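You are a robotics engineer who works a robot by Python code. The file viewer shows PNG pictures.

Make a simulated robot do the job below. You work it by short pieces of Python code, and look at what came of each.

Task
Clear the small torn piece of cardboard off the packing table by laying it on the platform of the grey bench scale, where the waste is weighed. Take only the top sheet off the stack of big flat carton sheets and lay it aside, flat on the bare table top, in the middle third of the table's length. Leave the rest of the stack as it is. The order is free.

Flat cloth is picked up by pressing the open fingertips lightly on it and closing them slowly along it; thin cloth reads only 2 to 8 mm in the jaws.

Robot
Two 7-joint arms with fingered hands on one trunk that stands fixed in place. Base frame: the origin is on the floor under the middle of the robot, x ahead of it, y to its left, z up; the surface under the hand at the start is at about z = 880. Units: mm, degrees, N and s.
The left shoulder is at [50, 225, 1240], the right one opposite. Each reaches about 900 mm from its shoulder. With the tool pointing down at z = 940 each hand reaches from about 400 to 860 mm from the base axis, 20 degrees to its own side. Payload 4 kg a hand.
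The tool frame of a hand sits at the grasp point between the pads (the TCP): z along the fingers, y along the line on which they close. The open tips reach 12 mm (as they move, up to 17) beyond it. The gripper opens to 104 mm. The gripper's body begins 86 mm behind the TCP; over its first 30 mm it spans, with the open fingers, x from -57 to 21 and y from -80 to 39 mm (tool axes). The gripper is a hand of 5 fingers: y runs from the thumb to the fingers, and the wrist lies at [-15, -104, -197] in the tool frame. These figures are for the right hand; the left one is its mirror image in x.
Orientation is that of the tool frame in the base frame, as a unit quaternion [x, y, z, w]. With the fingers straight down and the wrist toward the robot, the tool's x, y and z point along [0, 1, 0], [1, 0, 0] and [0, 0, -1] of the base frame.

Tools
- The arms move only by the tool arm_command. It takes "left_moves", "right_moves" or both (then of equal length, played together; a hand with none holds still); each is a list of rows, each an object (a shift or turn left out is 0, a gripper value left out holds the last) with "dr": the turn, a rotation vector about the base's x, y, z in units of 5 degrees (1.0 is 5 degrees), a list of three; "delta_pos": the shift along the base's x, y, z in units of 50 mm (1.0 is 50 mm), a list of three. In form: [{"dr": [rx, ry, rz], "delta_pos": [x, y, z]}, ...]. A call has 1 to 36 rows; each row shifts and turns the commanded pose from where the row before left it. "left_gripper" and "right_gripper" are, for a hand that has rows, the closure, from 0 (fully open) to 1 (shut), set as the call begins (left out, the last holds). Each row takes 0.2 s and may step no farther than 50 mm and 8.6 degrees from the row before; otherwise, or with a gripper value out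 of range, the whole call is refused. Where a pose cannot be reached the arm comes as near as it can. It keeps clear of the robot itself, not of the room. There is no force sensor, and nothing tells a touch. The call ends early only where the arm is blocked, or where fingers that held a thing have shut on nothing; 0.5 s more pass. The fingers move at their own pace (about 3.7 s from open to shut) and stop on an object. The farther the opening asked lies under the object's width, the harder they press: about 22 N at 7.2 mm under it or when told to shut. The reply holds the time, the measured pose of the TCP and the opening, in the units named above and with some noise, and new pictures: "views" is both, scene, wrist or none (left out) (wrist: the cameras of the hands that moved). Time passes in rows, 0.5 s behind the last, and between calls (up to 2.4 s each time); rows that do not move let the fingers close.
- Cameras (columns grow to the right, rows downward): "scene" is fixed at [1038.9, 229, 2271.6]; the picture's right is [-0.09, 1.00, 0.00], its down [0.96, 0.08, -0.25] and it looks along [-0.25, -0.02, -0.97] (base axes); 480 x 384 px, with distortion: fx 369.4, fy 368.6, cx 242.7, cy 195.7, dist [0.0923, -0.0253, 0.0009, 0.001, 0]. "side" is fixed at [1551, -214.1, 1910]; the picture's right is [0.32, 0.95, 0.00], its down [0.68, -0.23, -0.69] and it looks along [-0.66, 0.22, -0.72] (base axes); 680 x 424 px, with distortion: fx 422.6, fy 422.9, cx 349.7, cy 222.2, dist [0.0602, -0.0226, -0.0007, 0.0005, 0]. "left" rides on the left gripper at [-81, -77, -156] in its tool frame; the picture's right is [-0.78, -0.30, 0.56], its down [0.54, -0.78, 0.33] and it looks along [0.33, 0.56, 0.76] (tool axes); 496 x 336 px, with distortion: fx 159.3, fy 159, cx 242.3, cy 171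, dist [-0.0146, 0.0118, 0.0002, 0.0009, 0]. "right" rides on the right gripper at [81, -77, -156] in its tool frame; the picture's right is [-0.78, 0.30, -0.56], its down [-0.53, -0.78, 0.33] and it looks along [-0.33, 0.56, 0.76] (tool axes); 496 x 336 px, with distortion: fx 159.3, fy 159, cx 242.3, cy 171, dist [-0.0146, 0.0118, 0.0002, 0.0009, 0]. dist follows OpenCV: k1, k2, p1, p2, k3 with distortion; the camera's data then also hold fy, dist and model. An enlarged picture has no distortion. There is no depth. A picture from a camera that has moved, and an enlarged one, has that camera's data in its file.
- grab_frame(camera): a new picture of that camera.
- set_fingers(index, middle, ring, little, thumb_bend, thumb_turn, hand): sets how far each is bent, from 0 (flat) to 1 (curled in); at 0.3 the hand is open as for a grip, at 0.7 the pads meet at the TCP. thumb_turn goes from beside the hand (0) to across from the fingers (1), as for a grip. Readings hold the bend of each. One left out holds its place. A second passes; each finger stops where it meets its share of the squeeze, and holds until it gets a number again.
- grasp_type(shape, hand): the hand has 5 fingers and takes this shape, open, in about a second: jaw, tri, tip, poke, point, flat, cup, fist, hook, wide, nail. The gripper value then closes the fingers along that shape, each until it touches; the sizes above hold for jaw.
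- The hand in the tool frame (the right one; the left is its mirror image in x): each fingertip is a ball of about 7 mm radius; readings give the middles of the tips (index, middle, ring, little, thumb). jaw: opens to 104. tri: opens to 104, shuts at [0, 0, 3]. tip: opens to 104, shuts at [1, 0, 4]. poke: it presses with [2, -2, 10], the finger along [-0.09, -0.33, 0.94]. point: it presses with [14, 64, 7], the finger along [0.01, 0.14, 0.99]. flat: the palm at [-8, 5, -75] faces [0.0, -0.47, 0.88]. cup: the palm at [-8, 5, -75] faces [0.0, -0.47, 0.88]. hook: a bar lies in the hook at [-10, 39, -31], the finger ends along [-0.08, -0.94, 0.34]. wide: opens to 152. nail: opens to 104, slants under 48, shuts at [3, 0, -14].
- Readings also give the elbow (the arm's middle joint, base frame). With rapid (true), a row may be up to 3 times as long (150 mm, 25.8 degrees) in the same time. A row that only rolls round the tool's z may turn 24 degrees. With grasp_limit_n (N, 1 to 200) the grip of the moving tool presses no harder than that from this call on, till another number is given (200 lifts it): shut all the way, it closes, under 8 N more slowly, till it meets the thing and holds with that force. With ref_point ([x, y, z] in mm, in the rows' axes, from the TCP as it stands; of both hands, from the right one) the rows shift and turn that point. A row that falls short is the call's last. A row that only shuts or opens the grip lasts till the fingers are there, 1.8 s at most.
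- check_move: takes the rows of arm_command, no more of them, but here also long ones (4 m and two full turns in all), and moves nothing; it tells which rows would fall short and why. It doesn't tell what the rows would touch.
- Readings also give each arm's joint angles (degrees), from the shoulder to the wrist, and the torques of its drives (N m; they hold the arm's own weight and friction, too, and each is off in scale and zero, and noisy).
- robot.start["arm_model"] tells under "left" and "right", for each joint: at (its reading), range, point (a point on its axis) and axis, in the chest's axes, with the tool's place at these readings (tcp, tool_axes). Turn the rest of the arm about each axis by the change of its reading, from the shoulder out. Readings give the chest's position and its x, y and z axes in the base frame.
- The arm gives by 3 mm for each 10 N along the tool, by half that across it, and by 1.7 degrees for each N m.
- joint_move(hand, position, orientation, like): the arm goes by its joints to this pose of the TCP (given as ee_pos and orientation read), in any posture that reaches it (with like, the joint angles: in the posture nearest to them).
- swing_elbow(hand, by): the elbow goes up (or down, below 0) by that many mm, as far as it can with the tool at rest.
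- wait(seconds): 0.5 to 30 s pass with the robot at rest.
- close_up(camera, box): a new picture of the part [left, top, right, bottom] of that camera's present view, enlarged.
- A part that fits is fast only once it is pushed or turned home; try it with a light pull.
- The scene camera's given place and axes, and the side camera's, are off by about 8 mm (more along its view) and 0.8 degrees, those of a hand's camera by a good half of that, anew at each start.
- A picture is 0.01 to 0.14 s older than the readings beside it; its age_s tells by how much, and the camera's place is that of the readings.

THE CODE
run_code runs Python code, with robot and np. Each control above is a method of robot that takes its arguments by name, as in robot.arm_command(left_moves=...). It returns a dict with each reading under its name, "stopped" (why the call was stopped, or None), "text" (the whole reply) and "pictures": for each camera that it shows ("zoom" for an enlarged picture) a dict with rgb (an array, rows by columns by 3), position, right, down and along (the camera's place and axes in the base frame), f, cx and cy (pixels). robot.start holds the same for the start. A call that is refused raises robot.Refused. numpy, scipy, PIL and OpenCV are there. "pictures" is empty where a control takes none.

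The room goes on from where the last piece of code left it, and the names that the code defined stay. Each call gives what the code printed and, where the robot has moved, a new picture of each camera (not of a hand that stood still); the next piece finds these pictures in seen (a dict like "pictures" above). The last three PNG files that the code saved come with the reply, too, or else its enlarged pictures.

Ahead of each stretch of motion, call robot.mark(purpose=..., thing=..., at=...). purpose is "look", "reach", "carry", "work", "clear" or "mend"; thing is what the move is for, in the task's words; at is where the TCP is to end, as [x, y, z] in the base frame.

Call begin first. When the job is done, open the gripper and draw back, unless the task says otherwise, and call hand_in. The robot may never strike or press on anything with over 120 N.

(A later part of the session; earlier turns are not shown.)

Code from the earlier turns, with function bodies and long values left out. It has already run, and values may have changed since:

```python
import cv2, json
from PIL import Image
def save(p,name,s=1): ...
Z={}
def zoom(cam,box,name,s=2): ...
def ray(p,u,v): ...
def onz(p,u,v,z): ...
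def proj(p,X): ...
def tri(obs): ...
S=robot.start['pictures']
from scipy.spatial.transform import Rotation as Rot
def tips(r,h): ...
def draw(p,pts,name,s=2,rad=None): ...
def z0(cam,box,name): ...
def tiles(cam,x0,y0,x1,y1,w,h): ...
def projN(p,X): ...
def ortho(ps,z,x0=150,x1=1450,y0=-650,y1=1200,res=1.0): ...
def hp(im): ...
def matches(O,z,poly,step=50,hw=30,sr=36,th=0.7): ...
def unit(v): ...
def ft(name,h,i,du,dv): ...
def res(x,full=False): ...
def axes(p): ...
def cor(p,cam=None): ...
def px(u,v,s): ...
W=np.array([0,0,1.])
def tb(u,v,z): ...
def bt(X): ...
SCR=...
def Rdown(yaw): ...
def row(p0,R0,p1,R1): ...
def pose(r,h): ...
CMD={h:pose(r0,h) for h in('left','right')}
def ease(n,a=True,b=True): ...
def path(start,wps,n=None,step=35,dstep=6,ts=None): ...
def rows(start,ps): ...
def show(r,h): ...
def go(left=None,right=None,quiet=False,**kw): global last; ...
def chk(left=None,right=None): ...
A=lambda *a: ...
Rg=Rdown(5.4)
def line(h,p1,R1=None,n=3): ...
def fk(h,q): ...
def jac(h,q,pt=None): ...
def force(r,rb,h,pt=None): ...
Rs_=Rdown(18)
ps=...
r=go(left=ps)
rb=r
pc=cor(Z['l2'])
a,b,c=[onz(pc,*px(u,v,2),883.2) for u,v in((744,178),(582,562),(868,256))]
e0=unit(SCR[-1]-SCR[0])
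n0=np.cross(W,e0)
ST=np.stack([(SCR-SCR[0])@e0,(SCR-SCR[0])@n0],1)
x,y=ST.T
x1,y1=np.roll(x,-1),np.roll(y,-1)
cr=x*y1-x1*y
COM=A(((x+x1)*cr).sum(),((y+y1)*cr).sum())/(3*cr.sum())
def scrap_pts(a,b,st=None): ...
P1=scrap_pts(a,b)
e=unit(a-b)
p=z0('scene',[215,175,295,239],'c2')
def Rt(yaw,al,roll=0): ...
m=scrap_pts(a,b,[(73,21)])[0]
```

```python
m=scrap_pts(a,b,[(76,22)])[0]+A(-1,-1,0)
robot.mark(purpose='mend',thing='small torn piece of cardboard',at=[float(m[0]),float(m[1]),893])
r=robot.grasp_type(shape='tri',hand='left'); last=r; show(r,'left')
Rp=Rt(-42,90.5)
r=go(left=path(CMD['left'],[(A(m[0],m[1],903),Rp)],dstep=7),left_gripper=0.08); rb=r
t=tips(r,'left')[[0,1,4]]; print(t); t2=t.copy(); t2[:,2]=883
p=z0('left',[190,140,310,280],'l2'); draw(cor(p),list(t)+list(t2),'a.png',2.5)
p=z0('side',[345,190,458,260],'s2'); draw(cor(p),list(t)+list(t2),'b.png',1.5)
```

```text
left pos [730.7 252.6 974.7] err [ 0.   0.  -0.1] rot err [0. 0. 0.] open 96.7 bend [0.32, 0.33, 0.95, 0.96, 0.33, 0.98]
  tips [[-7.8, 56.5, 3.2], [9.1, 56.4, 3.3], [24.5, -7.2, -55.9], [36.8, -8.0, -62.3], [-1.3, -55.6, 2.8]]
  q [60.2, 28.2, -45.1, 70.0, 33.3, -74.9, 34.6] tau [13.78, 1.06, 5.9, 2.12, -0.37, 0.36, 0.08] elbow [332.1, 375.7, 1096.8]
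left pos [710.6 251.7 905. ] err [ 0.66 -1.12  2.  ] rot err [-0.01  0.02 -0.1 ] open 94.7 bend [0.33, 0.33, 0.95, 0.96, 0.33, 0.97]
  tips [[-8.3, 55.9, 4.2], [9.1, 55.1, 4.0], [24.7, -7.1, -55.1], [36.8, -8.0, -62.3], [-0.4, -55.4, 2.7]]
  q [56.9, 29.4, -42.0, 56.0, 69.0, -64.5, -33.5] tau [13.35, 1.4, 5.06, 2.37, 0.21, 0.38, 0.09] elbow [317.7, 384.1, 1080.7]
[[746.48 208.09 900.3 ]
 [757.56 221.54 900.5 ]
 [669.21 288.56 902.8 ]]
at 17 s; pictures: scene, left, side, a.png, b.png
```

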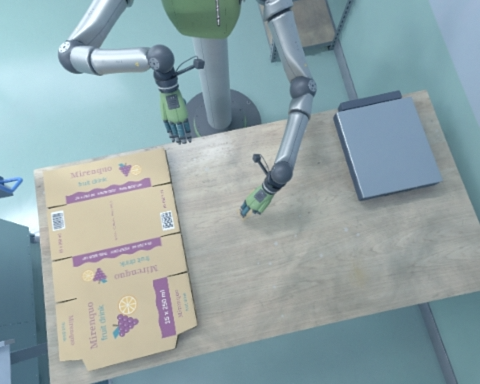

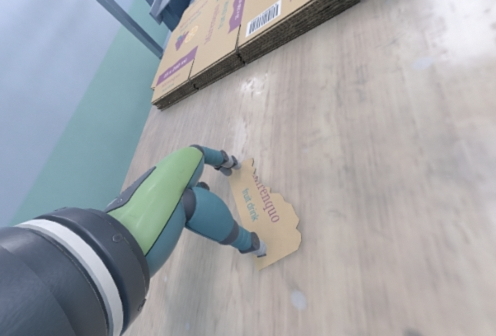

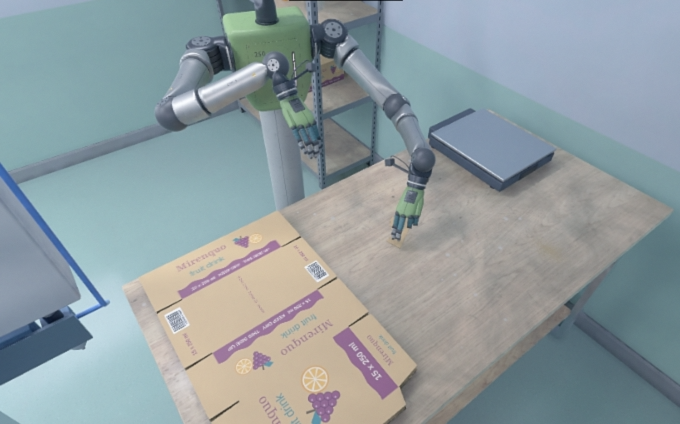

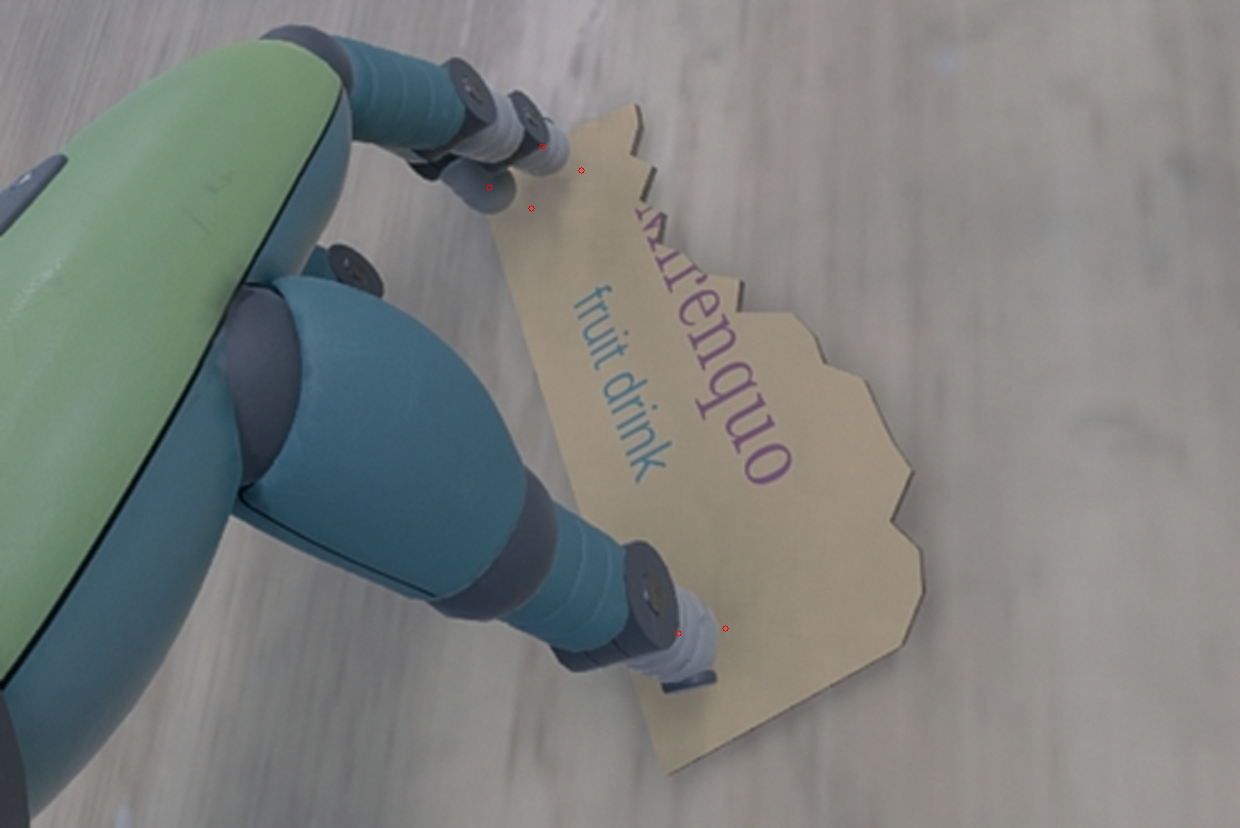

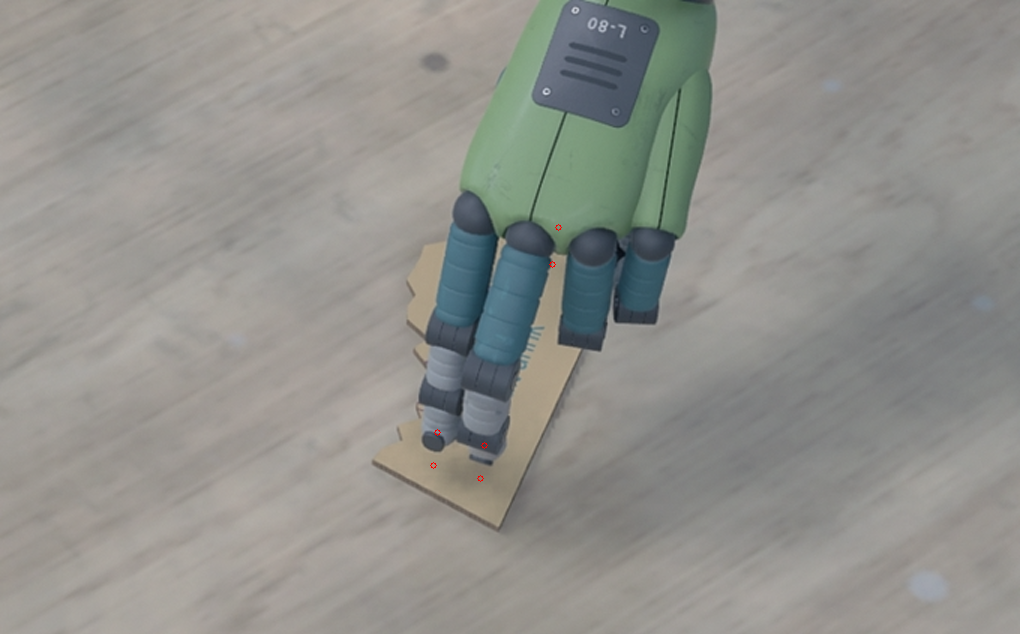

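```python
Rp=Rt(-42,89.7)
r=go(left=[(A(m[0],m[1],z),Rp) for z in(897,893,890)]); print(force(r,rb,'left'),tips(r,'left')[[0,1,4]])
```

```text
left pos [711.3 253.2 894.5] err [1.36 0.38 4.5 ] rot err [ 0.13 -0.18 -0.1 ] open 94.2 bend [0.33, 0.33, 0.95, 0.96, 0.33, 0.97]
  tips [[-8.3, 55.9, 4.2], [9.1, 55.1, 4.0], [24.7, -7.1, -55.1], [36.8, -8.0, -62.3], [-0.4, -55.4, 2.7]]
  q [55.7, 29.3, -41.5, 55.4, 69.4, -62.8, -34.8] tau [11.61, 1.29, 4.34, 1.4, 0.08, 0.12, 0.01] elbow [316.9, 382.4, 1077.5]
[ 0.2  -0.03  2.63] [[747.24 209.56 890.61]
 [758.31 223.01 890.87]
 [669.95 290.04 891.46]]
at 17 s; pictures: scene, left, side
```

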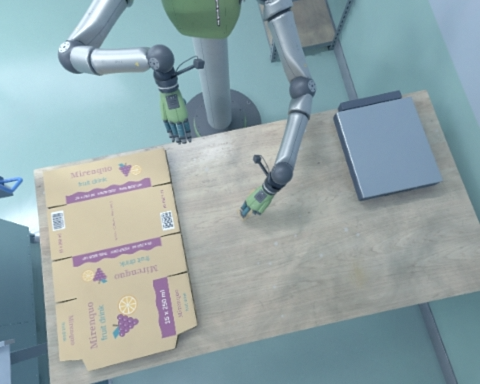

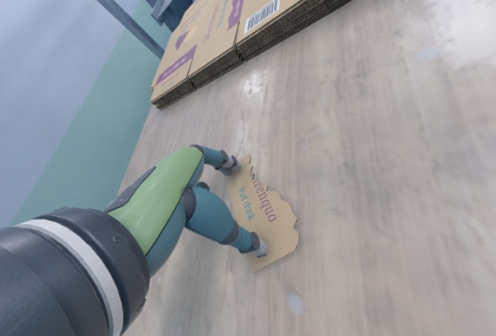

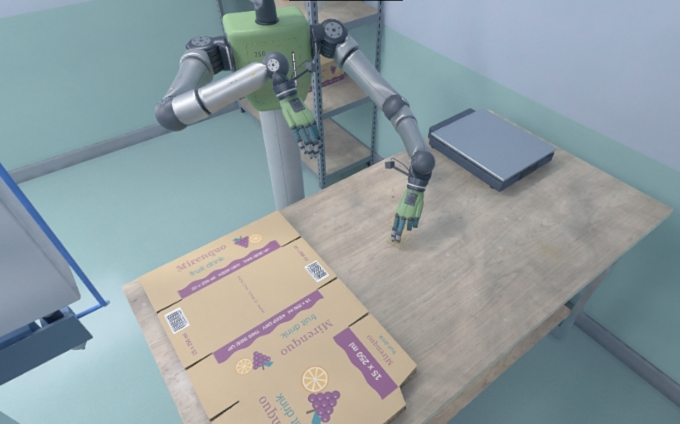

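```python
print(bt(m))
robot.mark(purpose='mend',thing='small torn piece of cardboard',at=[float(x) for x in tb(850,32,894)])
r=go(left=path(CMD['left'],[(tb(828,160,889),Rt(-6,89.7))],step=25,dstep=5)); print(tips(r,'left')[[0,1,4]])
p=z0('left',[190,140,310,280],'l2'); save(p,'a.png',2.5)
```

```text
[795.5  321.07 883.2 ]
left pos [548.1 232.6 891.2] err [ 1.38 -1.24  2.2 ] rot err [-0.33 -0.33 -0.32] open 94.3 bend [0.33, 0.34, 0.95, 0.96, 0.33, 0.97]
  tips [[-8.3, 55.9, 4.2], [9.1, 55.1, 4.0], [24.7, -7.1, -55.1], [36.8, -8.0, -62.3], [-0.4, -55.4, 2.7]]
  q [30.8, 45.9, -39.6, 109.8, 32.9, -71.1, 37.6] tau [7.96, 4.18, 6.03, 1.35, -0.19, 0.08, 0.01] elbow [194.8, 467.2, 1032.7]
[[602.79 218.17 887.69]
 [603.91 235.55 887.79]
 [493.03 238.29 887.86]]
at 20 s; pictures: scene, left, side, a.png
```

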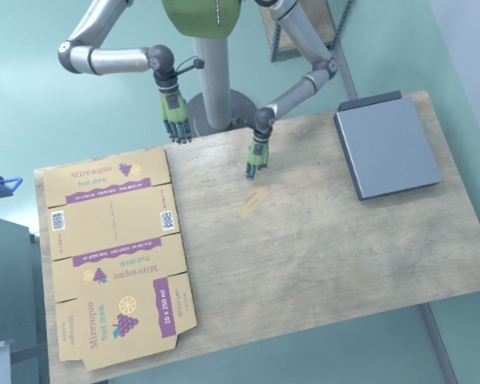

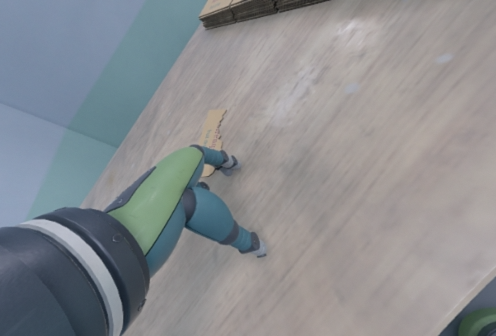

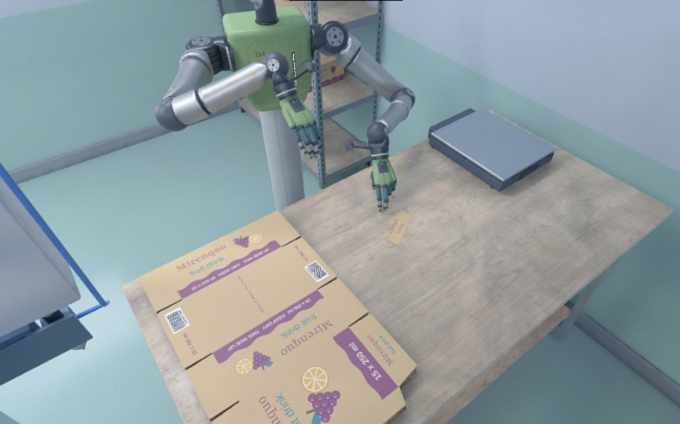

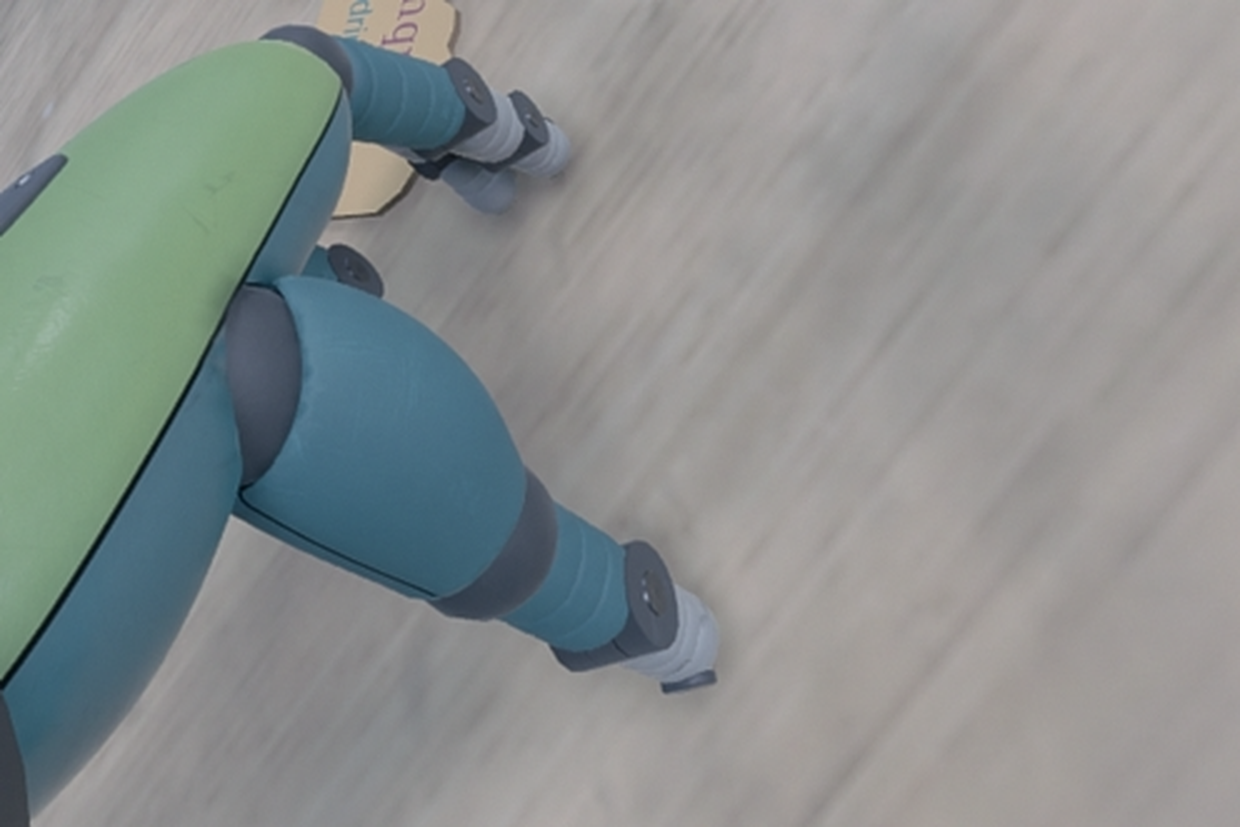

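```python
t=tips(last,'left')
ims=[]
pl_=robot.grab_frame(camera='left')['pictures']['left']
for i,X in enumerate((t[:2].mean(0),t[4])):
    c=proj(cor(pl_,'left'),X); p=z0('left',[c[0]-21,c[1]-14,c[0]+21,c[1]+14],'lt%d'%i); ims.append(p['rgb']); print(p['f'])
Image.fromarray(np.hstack(ims).astype(np.uint8)).resize((1984,662),Image.LANCZOS).save('a.png')
ims=[]
for cam,w,h in(('side',40,25),('right',40,27)):
    c=proj(cor(S[cam],cam),t[[0,1,4]].mean(0)+A(0,0,10)); p=z0(cam,[c[0]-w,max(0,c[1]-h),c[0]+w,c[1]+h],cam+'t'); save(p,cam[0]+'.png',2); print(p['f'])
```

```text
1875.4
1864.5
3585.8
966.2
at 20 s; pictures: a.png, s.png, r.png
```

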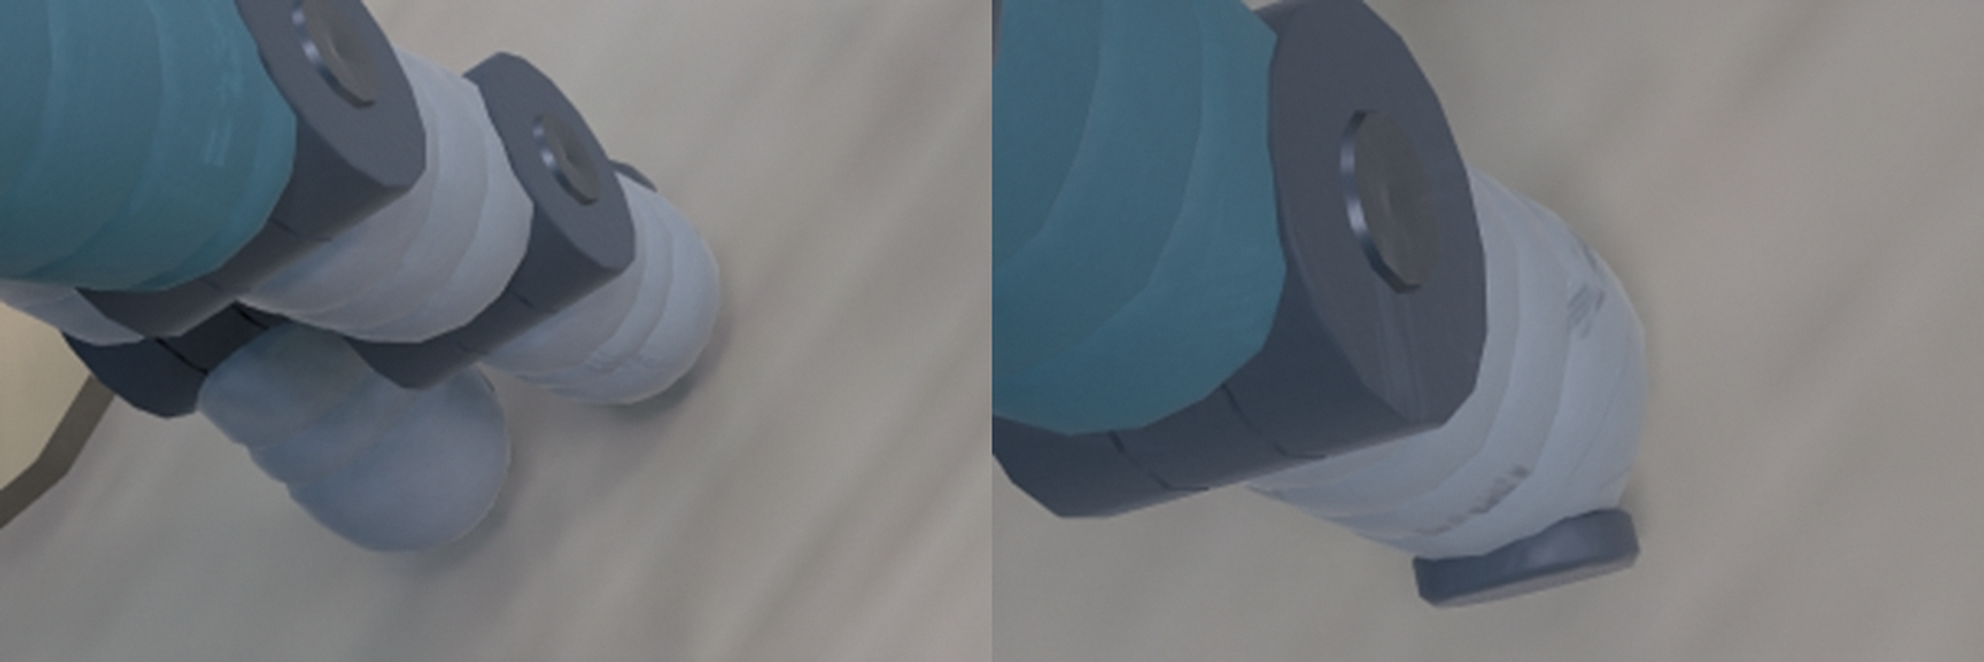

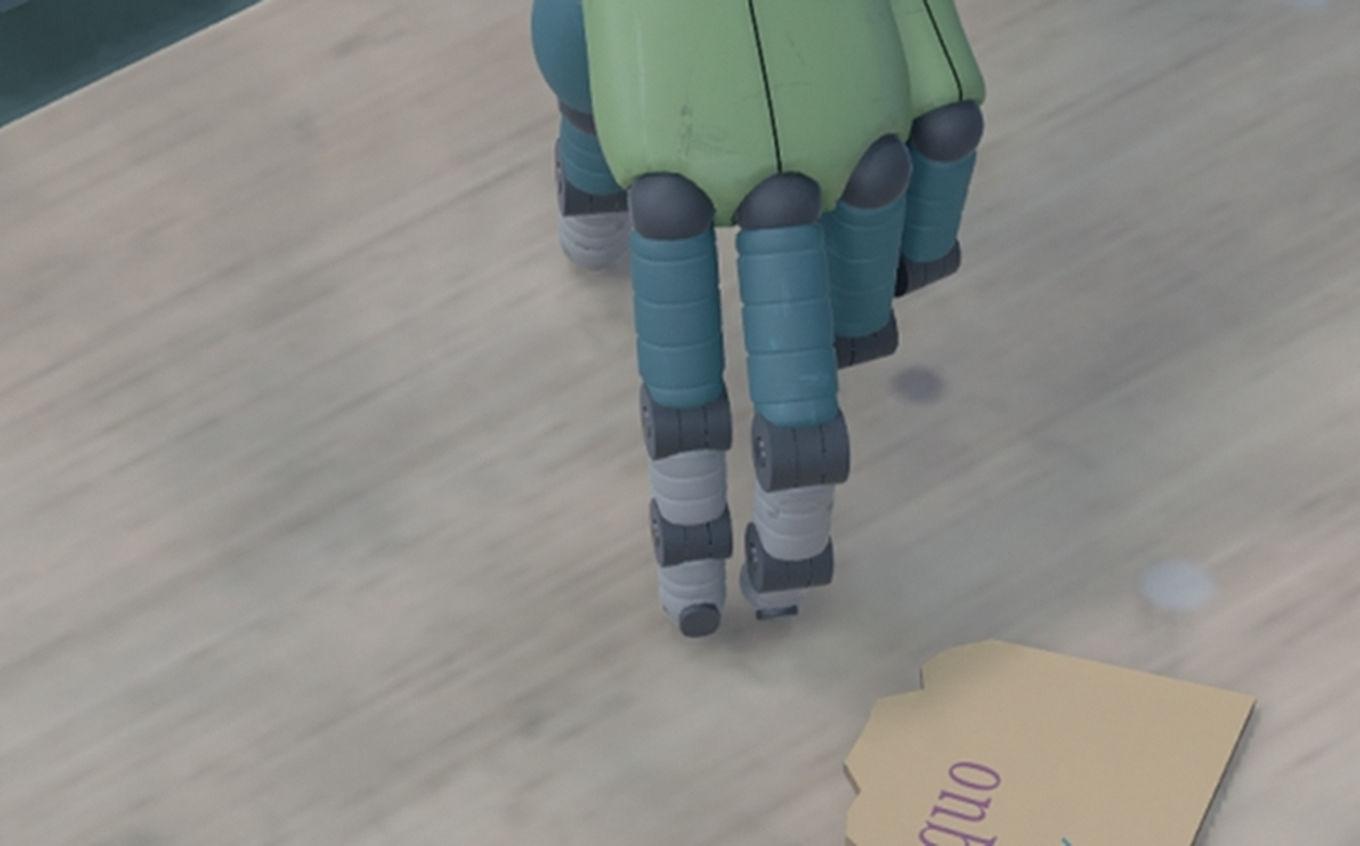

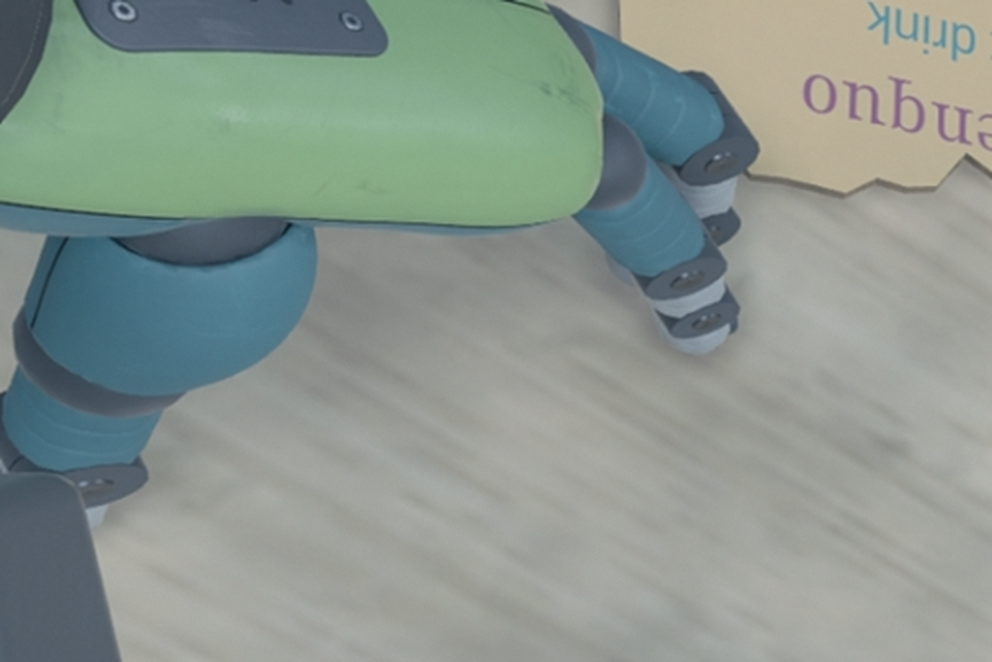

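```python
def fit_scrap(ps,z,guess):
    # fit outline by colour mask in an ortho view
    c=guess; x0,y0=c[0]-130,c[1]-130
    im=ortho(ps,z,x0,x0+260,y0,y0+260,0.5); lab=cv2.cvtColor(im,cv2.COLOR_RGB2LAB).astype(np.float32)[...,2]
    lab=cv2.GaussianBlur(lab,(0,0),1); ok=im.sum(2)>0; th=(np.median(lab[ok])+np.percentile(lab[ok],97))/2
    mk=((lab>th)&ok).astype(np.uint8); n,L,st,ce=cv2.connectedComponentsWithStats(mk); k=1+np.argmax(st[1:,4])
    rr,cc=np.nonzero(L==k); P=np.stack([x0+rr*.5,y0+cc*.5],1); w,v=np.linalg.eigh(np.cov(P.T))
    return P.mean(0),np.degrees(np.arctan2(v[1,1],v[0,1]))%180,len(P)*.25
print('ref',fit_scrap([cor(Z['c_scrap'])],883,(770,190)),np.degrees(np.arctan2(e0[1],e0[0])),scrap_pts(SCR[0],SCR[-1],[COM]))
p=z0('scene',[215,170,295,234],'c2'); f1=fit_scrap([cor(p)],883,(700,255)); print(f1)
p=z0('side',[345,190,458,260],'s2'); print(fit_scrap([cor(p)],883,(700,255)))
cm=A(f1[0][0],f1[0][1],883)
Rp=Rt(-6,90)
tgt=cm+A(0,0,7+32)-Rp@A(11,92,-9); print(tgt)
end=tb(790,24,890)-Rt(32,90)@A(11,92,-9)
print(chk(left=[(tgt,Rp),(tgt-A(0,0,32),Rp),(end,Rt(32,90))]))
```

```text
ref (array([765.95, 194.58]), np.float64(102.01081414276919), 7024.0) 95.40142309180642 [[764.71 194.23 883.2 ]]
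(array([692.4 , 253.14]), np.float64(145.1204265209239), 7032.5)
(array([692.28, 252.72]), np.float64(144.97934198726466), 7091.25)
[599.75 251.82 913.  ]
every row is in reach
left fingertips at the last pose, as now bent (base frame): [[408.0, 119.0, 878.0], [399.0, 133.0, 878.0], [338.0, 114.0, 937.0], [331.0, 124.0, 944.0], [310.0, 67.0, 880.0]]
at 20 s; pictures: scene, side, 124_zoom.png, 125_zoom.png
```

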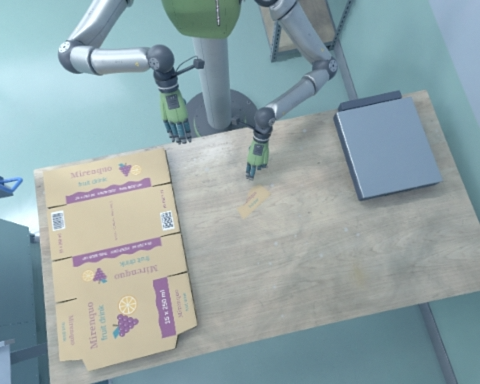

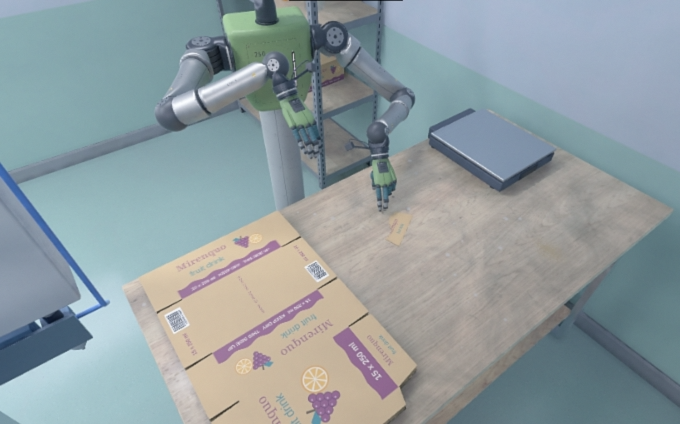

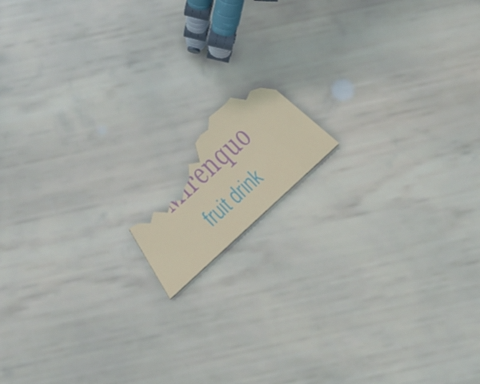

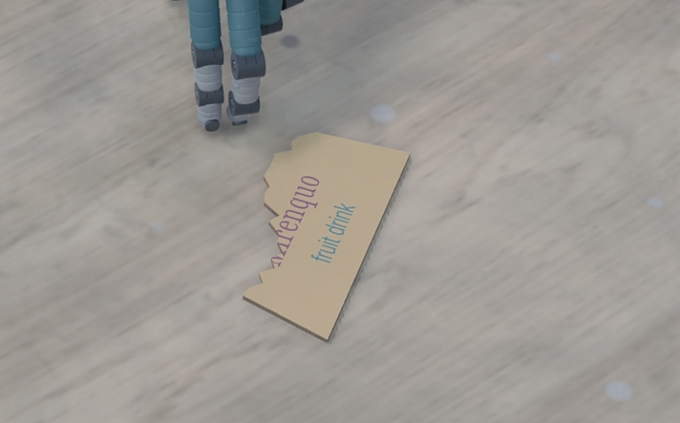

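```python
robot.mark(purpose='mend',thing='small torn piece of cardboard',at=[598,255,881])
r=go(left=path(CMD['left'],[(A(560,238,912),Rp),(A(597,255,912),Rp)],n=4),quiet=True)
r=robot.set_fingers(index=0.1,middle=0.06,ring=0.1,little=0.05,thumb_bend=0.05,thumb_turn=0.8,hand='left'); last=r; rb=r; show(r,'left')
t=tips(r,'left'); print(t); t2=t.copy(); t2[:,2]=883
p=z0('side',[325,170,465,260],'s2'); draw(cor(p),list(t)+list(t2),'b.png',1.5)
```

```text
left pos [597.5 253.2 913.3] err [ 0.5 -1.8  1.3] rot err [-0.08  0.09 -0.  ] open 116.6 bend [0.32, 0.24, 0.91, 0.92, 0.13, 0.91]
  tips [[-6.7, 57.3, 2.7], [11.0, 70.0, 1.5], [27.0, -8.0, -49.6], [36.9, -9.5, -56.5], [-9.0, -75.2, -5.4]]
  q [38.0, 43.3, -38.8, 100.1, 37.9, -71.7, 30.7] tau [9.84, 3.57, 6.71, 1.9, -0.33, 0.38, 0.05] elbow [224.2, 455.1, 1043.7]
[[653.78 240.54 910.53]
 [668.26 256.82 911.69]
 [592.44 280.95 962.87]
 [591.99 290.97 969.76]
 [521.78 252.12 918.81]]
at 22 s; pictures: scene, left, side, b.png
```

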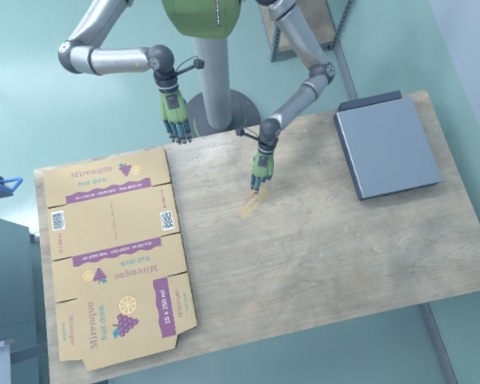

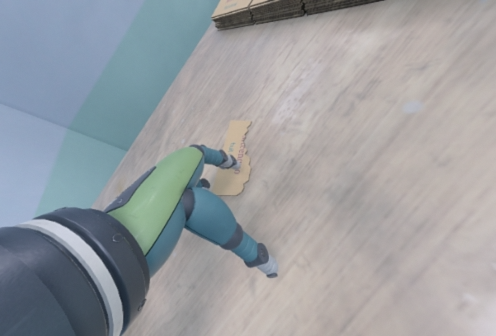

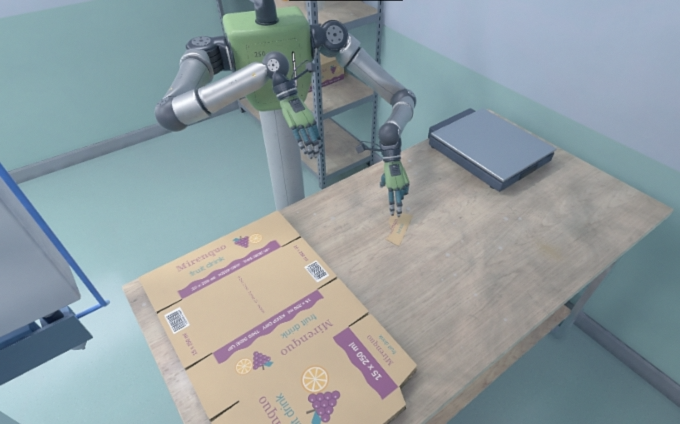

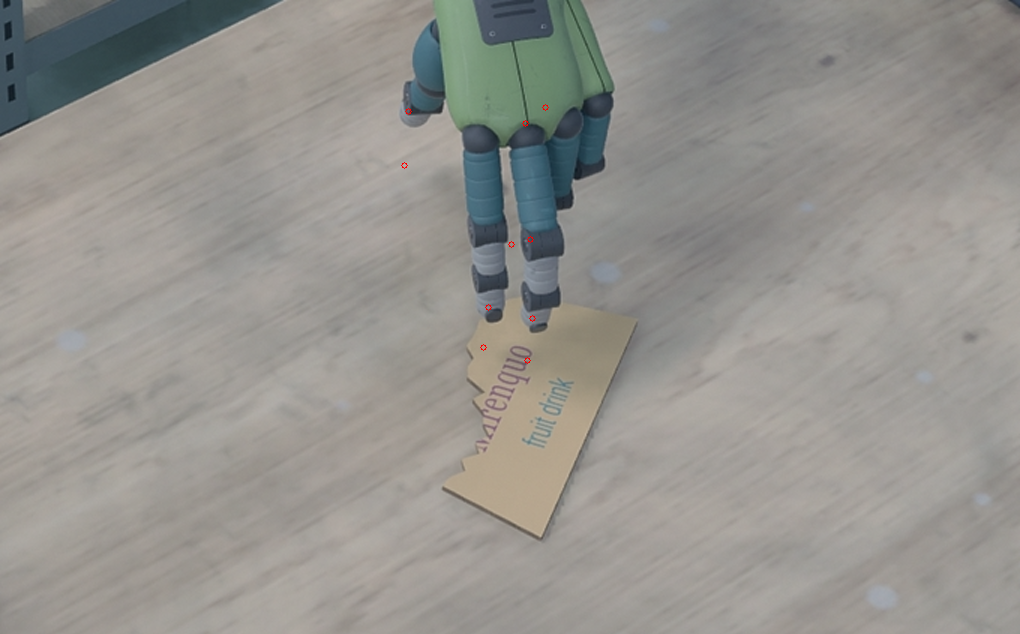

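```python
print(last['text'])
p=z0('side',[325,170,465,260],'s2'); draw(cor(p),list(t),'b.png',1.5)
print(chk(left=[CMD['left']]))
```

```text
clock: 22.5
left_ee_pos: [597.5, 253.2, 913.3]
left_orientation: [0.743, 0.669, -0.001, 0.0]
left_opening: 116.6
left_shape: fingers
left_bend: [0.32, 0.24, 0.91, 0.92, 0.13, 0.91]
left_fingertips: [[-6.7, 57.3, 2.7], [11.0, 70.0, 1.5], [27.0, -8.0, -49.6], [36.9, -9.5, -56.5], [-9.0, -75.2, -5.4]]
left_joint angles: [38.0, 43.3, -38.8, 100.1, 37.9, -71.7, 30.7]
left_joint torques: [9.84, 3.57, 6.71, 1.9, -0.33, 0.38, 0.05]
left_elbow: [224.2, 455.1, 1043.7]
right_ee_pos: [529.5, 0.4, 1163.8]
right_orientation: [0.583, 0.812, 0.001, 0.0]
right_opening: 103.5
right_shape: jaw
right_bend: [0.3, 0.3, 0.3, 0.3, 0.3, 0.97]
right_fingertips: [[6.2, 58.0, 2.8], [-11.4, 59.1, 3.8], [-27.7, 58.5, 0.4], [-43.5, 57.5, -18.9], [1.0, -58.6, 2.1]]
right_joint angles: [87.6, 23.5, -66.4, 106.1, 61.4, -93.6, 56.7]
right_joint torques: [17.31, -0.74, 5.83, 0.91, -0.57, 0.73, 0.05]
right_elbow: [378.3, -348.0, 1235.5]
chest position: [0.5, -0.0, 1239.0]
chest axes: [[1.0, 0.0, 0.0], [0.0, 1.0, 0.0], [0.0, 0.0, 1.0]]
every row is in reach
left fingertips at the last pose, as now bent (base frame): [[654.0, 241.0, 910.0], [667.0, 258.0, 912.0], [592.0, 282.0, 962.0], [593.0, 292.0, 969.0], [522.0, 253.0, 919.0]]
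at 22 s; pictures: scene, side, b.png
```

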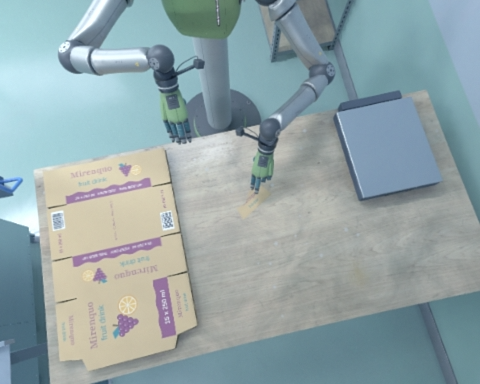

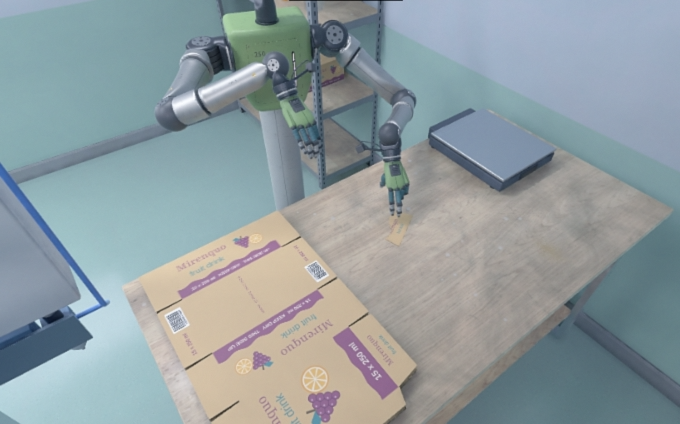

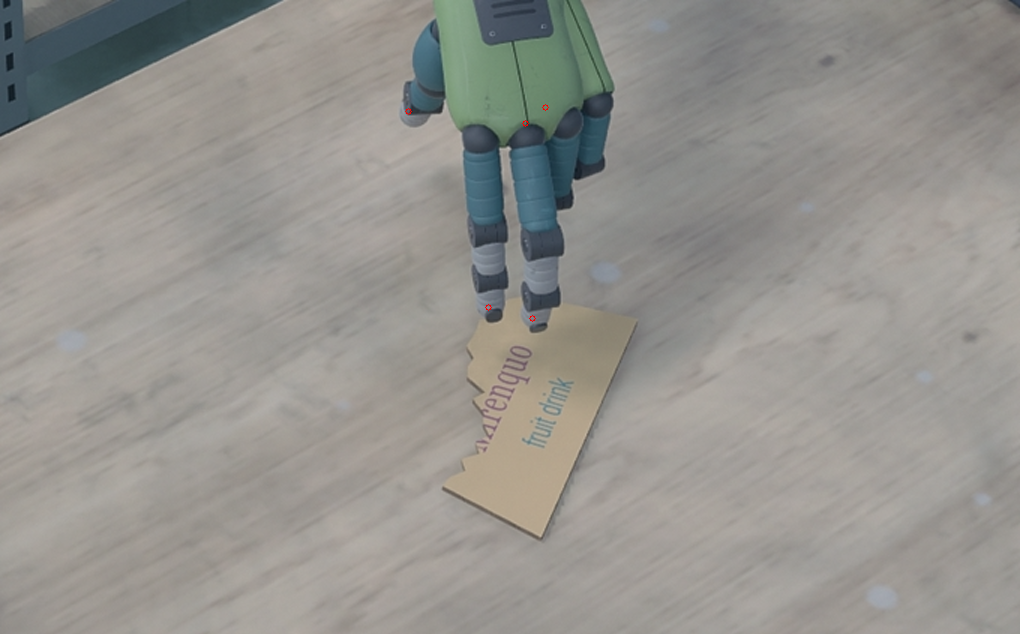

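```python
r=go(left=[CMD['left']],grasp_limit_n=200,quiet=True); print(r['left_bend'],r['left_shape'])
r=robot.set_fingers(index=0.1,middle=0.06,ring=0.1,little=0.05,thumb_bend=0.05,thumb_turn=0.8,hand='left'); last=r; rb=r; show(r,'left')
t=tips(r,'left'); print(t); t2=t.copy(); t2[:,2]=883
p=z0('side',[325,170,465,260],'s2'); draw(cor(p),list(t)+list(t2),'b.png',1.5)
```

```text
[0.25, 0.13, 0.83, 0.85, 0.13, 0.8] fingers
left pos [597.5 253.2 913.3] err [ 0.5 -1.8  1.3] rot err [-0.08  0.09 -0.  ] open 133.6 bend [0.22, 0.06, 0.67, 0.72, 0.09, 0.8]
  tips [[-8.3, 68.9, -2.4], [10.6, 98.3, -12.5], [27.1, 21.5, -14.5], [40.0, 14.6, -26.3], [-31.3, -78.3, -10.1]]
  q [38.0, 43.3, -38.8, 100.1, 37.9, -71.7, 30.7] tau [9.58, 3.27, 6.84, 2.04, -0.33, 0.39, 0.05] elbow [224.2, 455.1, 1043.7]
[[665.16 237.75 915.62]
 [696.39 253.48 925.65]
 [621.74 277.92 927.73]
 [616.24 291.49 939.52]
 [516.37 230.27 923.55]]
at 24 s; pictures: scene, left, side, b.png
```

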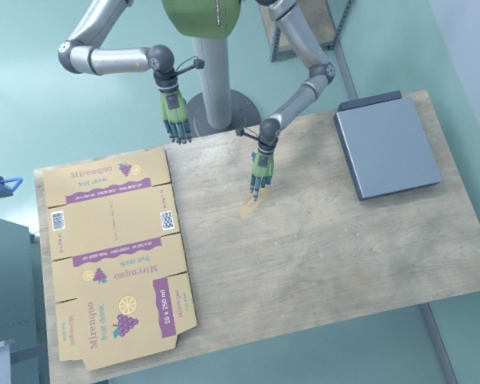

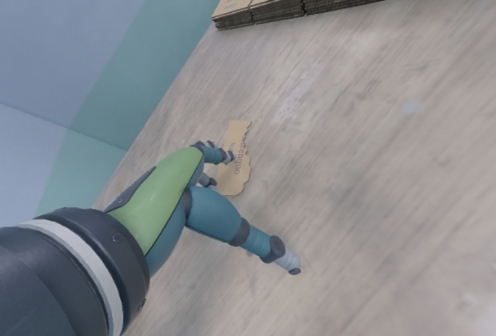

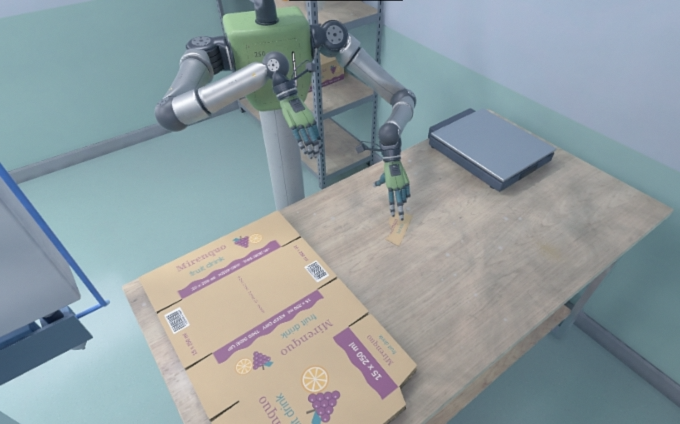

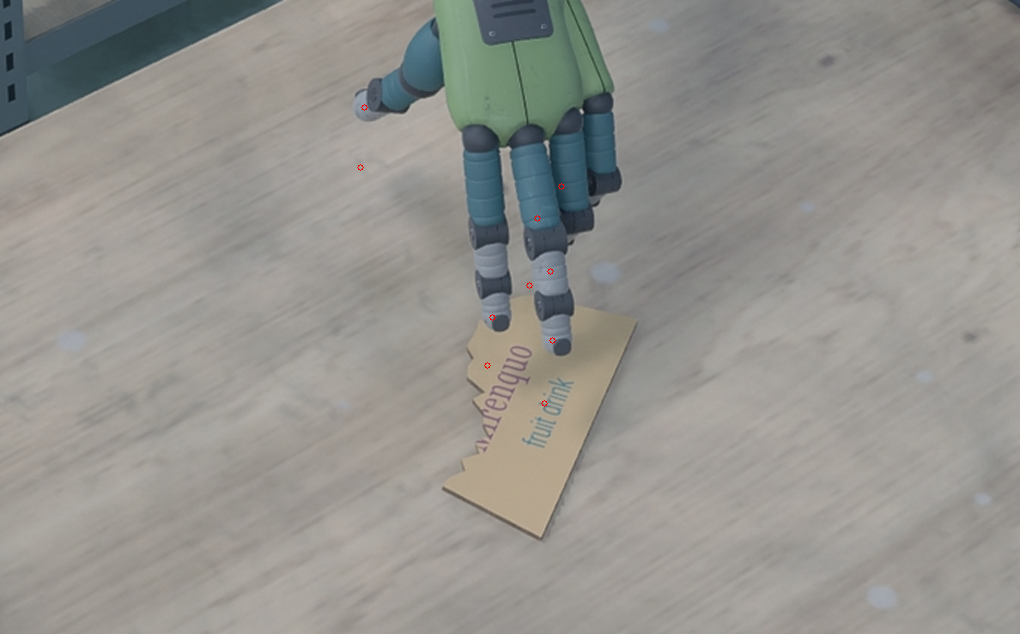

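```python
r=robot.wait(seconds=3.5); last=r; rb=r; show(r,'left')
t=tips(r,'left'); print(t); t2=t.copy(); t2[:,2]=883
p=z0('side',[325,170,465,260],'s2'); draw(cor(p),list(t)+list(t2),'b.png',1.5)
```

```text
left pos [597.5 253.2 913.3] err [ 0.5 -1.8  1.3] rot err [-0.08  0.09 -0.  ] open 149.9 bend [0.1, 0.06, 0.12, 0.1, 0.11, 0.8]
  tips [[-9.2, 84.5, -12.8], [10.6, 98.3, -12.5], [31.0, 83.5, -12.1], [51.4, 71.4, -30.5], [-31.0, -77.6, -10.8]]
  q [38.0, 43.3, -38.8, 100.1, 37.9, -71.7, 30.7] tau [9.83, 3.4, 6.93, 1.8, -0.36, 0.38, 0.03] elbow [224.2, 455.1, 1043.7]
[[680.59 235.23 926.  ]
 [696.39 253.48 925.65]
 [683.8  275.32 925.24]
 [673.93 296.9  943.63]
 [517.1  230.5  924.25]]
at 28 s; pictures: scene, left, side, b.png
```

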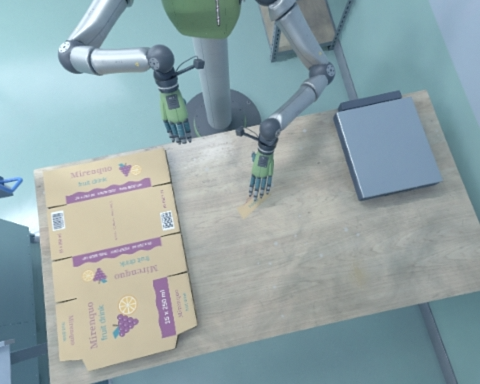

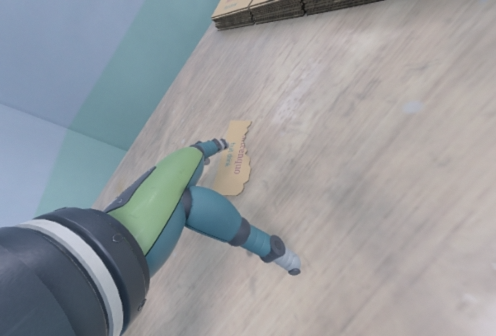

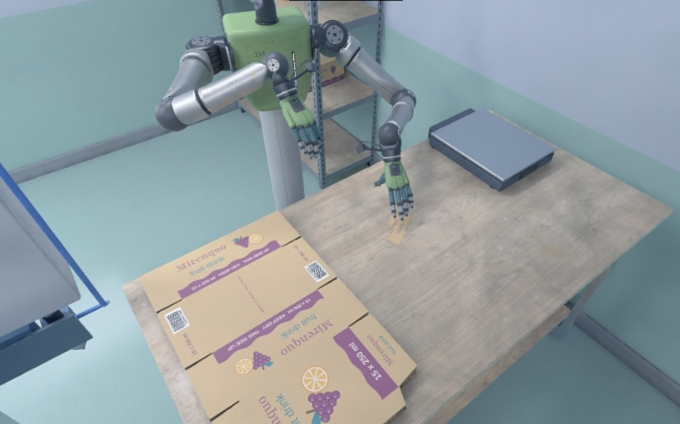

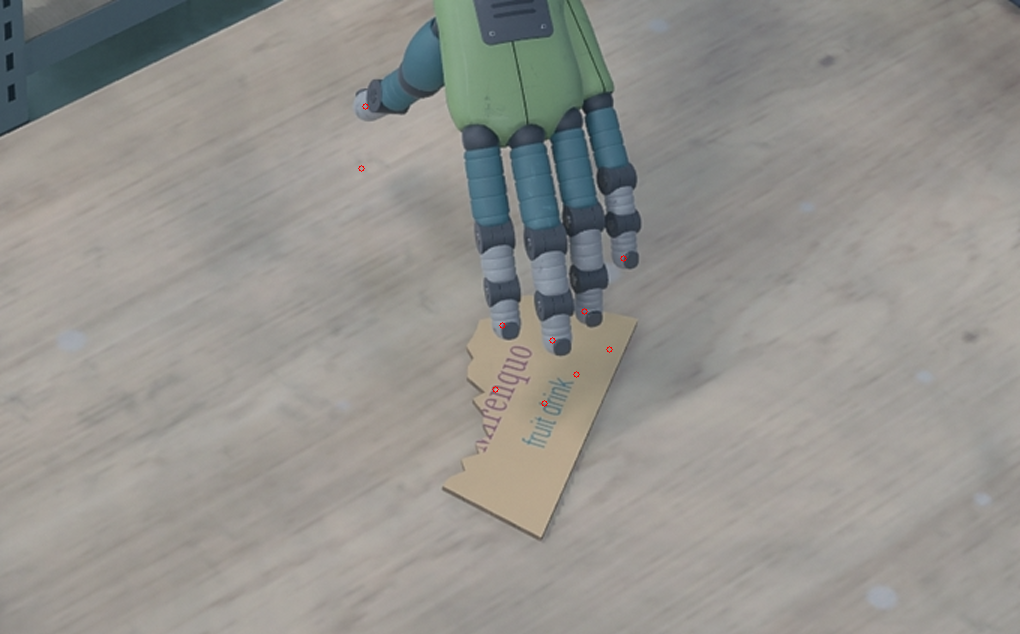

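```python
FP=A(11,84,-12.4)
def at(X,R,off): return (np.array(X,float)-R@off,R)
c1=cm+A(-3,2,0)
Rp=Rt(8,93.5)
robot.mark(purpose='mend',thing='small torn piece of cardboard',at=[float(x) for x in at(c1+A(0,0,7),Rp,FP)[0]])
r=go(left=path(CMD['left'],[at(c1+A(0,0,17),Rp,FP),at(c1+A(0,0,2.5),Rp,FP)],n=6,ts=[0,.62,1])); print(force(r,rb,'left',c1),tips(r,'left'))
p=z0('side',[325,170,465,260],'s2'); save(p,'b.png',1.5)
```

```text
left pos [609.3 230.7 880.5] err [ 2.15 -1.77  2.25] rot err [ 0.04 -0.49  0.28] open 150.4 bend [0.1, 0.05, 0.1, 0.06, 0.11, 0.79]
  tips [[-8.5, 85.3, -12.6], [10.2, 100.3, -14.0], [31.7, 87.0, -13.3], [51.7, 73.2, -32.5], [-32.0, -78.0, -10.9]]
  q [39.2, 35.5, -42.1, 94.9, 27.0, -78.5, 45.3] tau [9.54, 2.27, 5.43, 1.41, -0.38, 0.05, 0.08] elbow [246.8, 418.2, 1022.9]
[ 0.18 -0.14  1.46] [[695.47 234.65 888.61]
 [707.68 255.32 889.21]
 [691.4  274.68 889.2 ]
 [675.88 292.64 909.09]
 [537.39 187.91 895.49]]
at 30 s; pictures: scene, left, side, b.png
```

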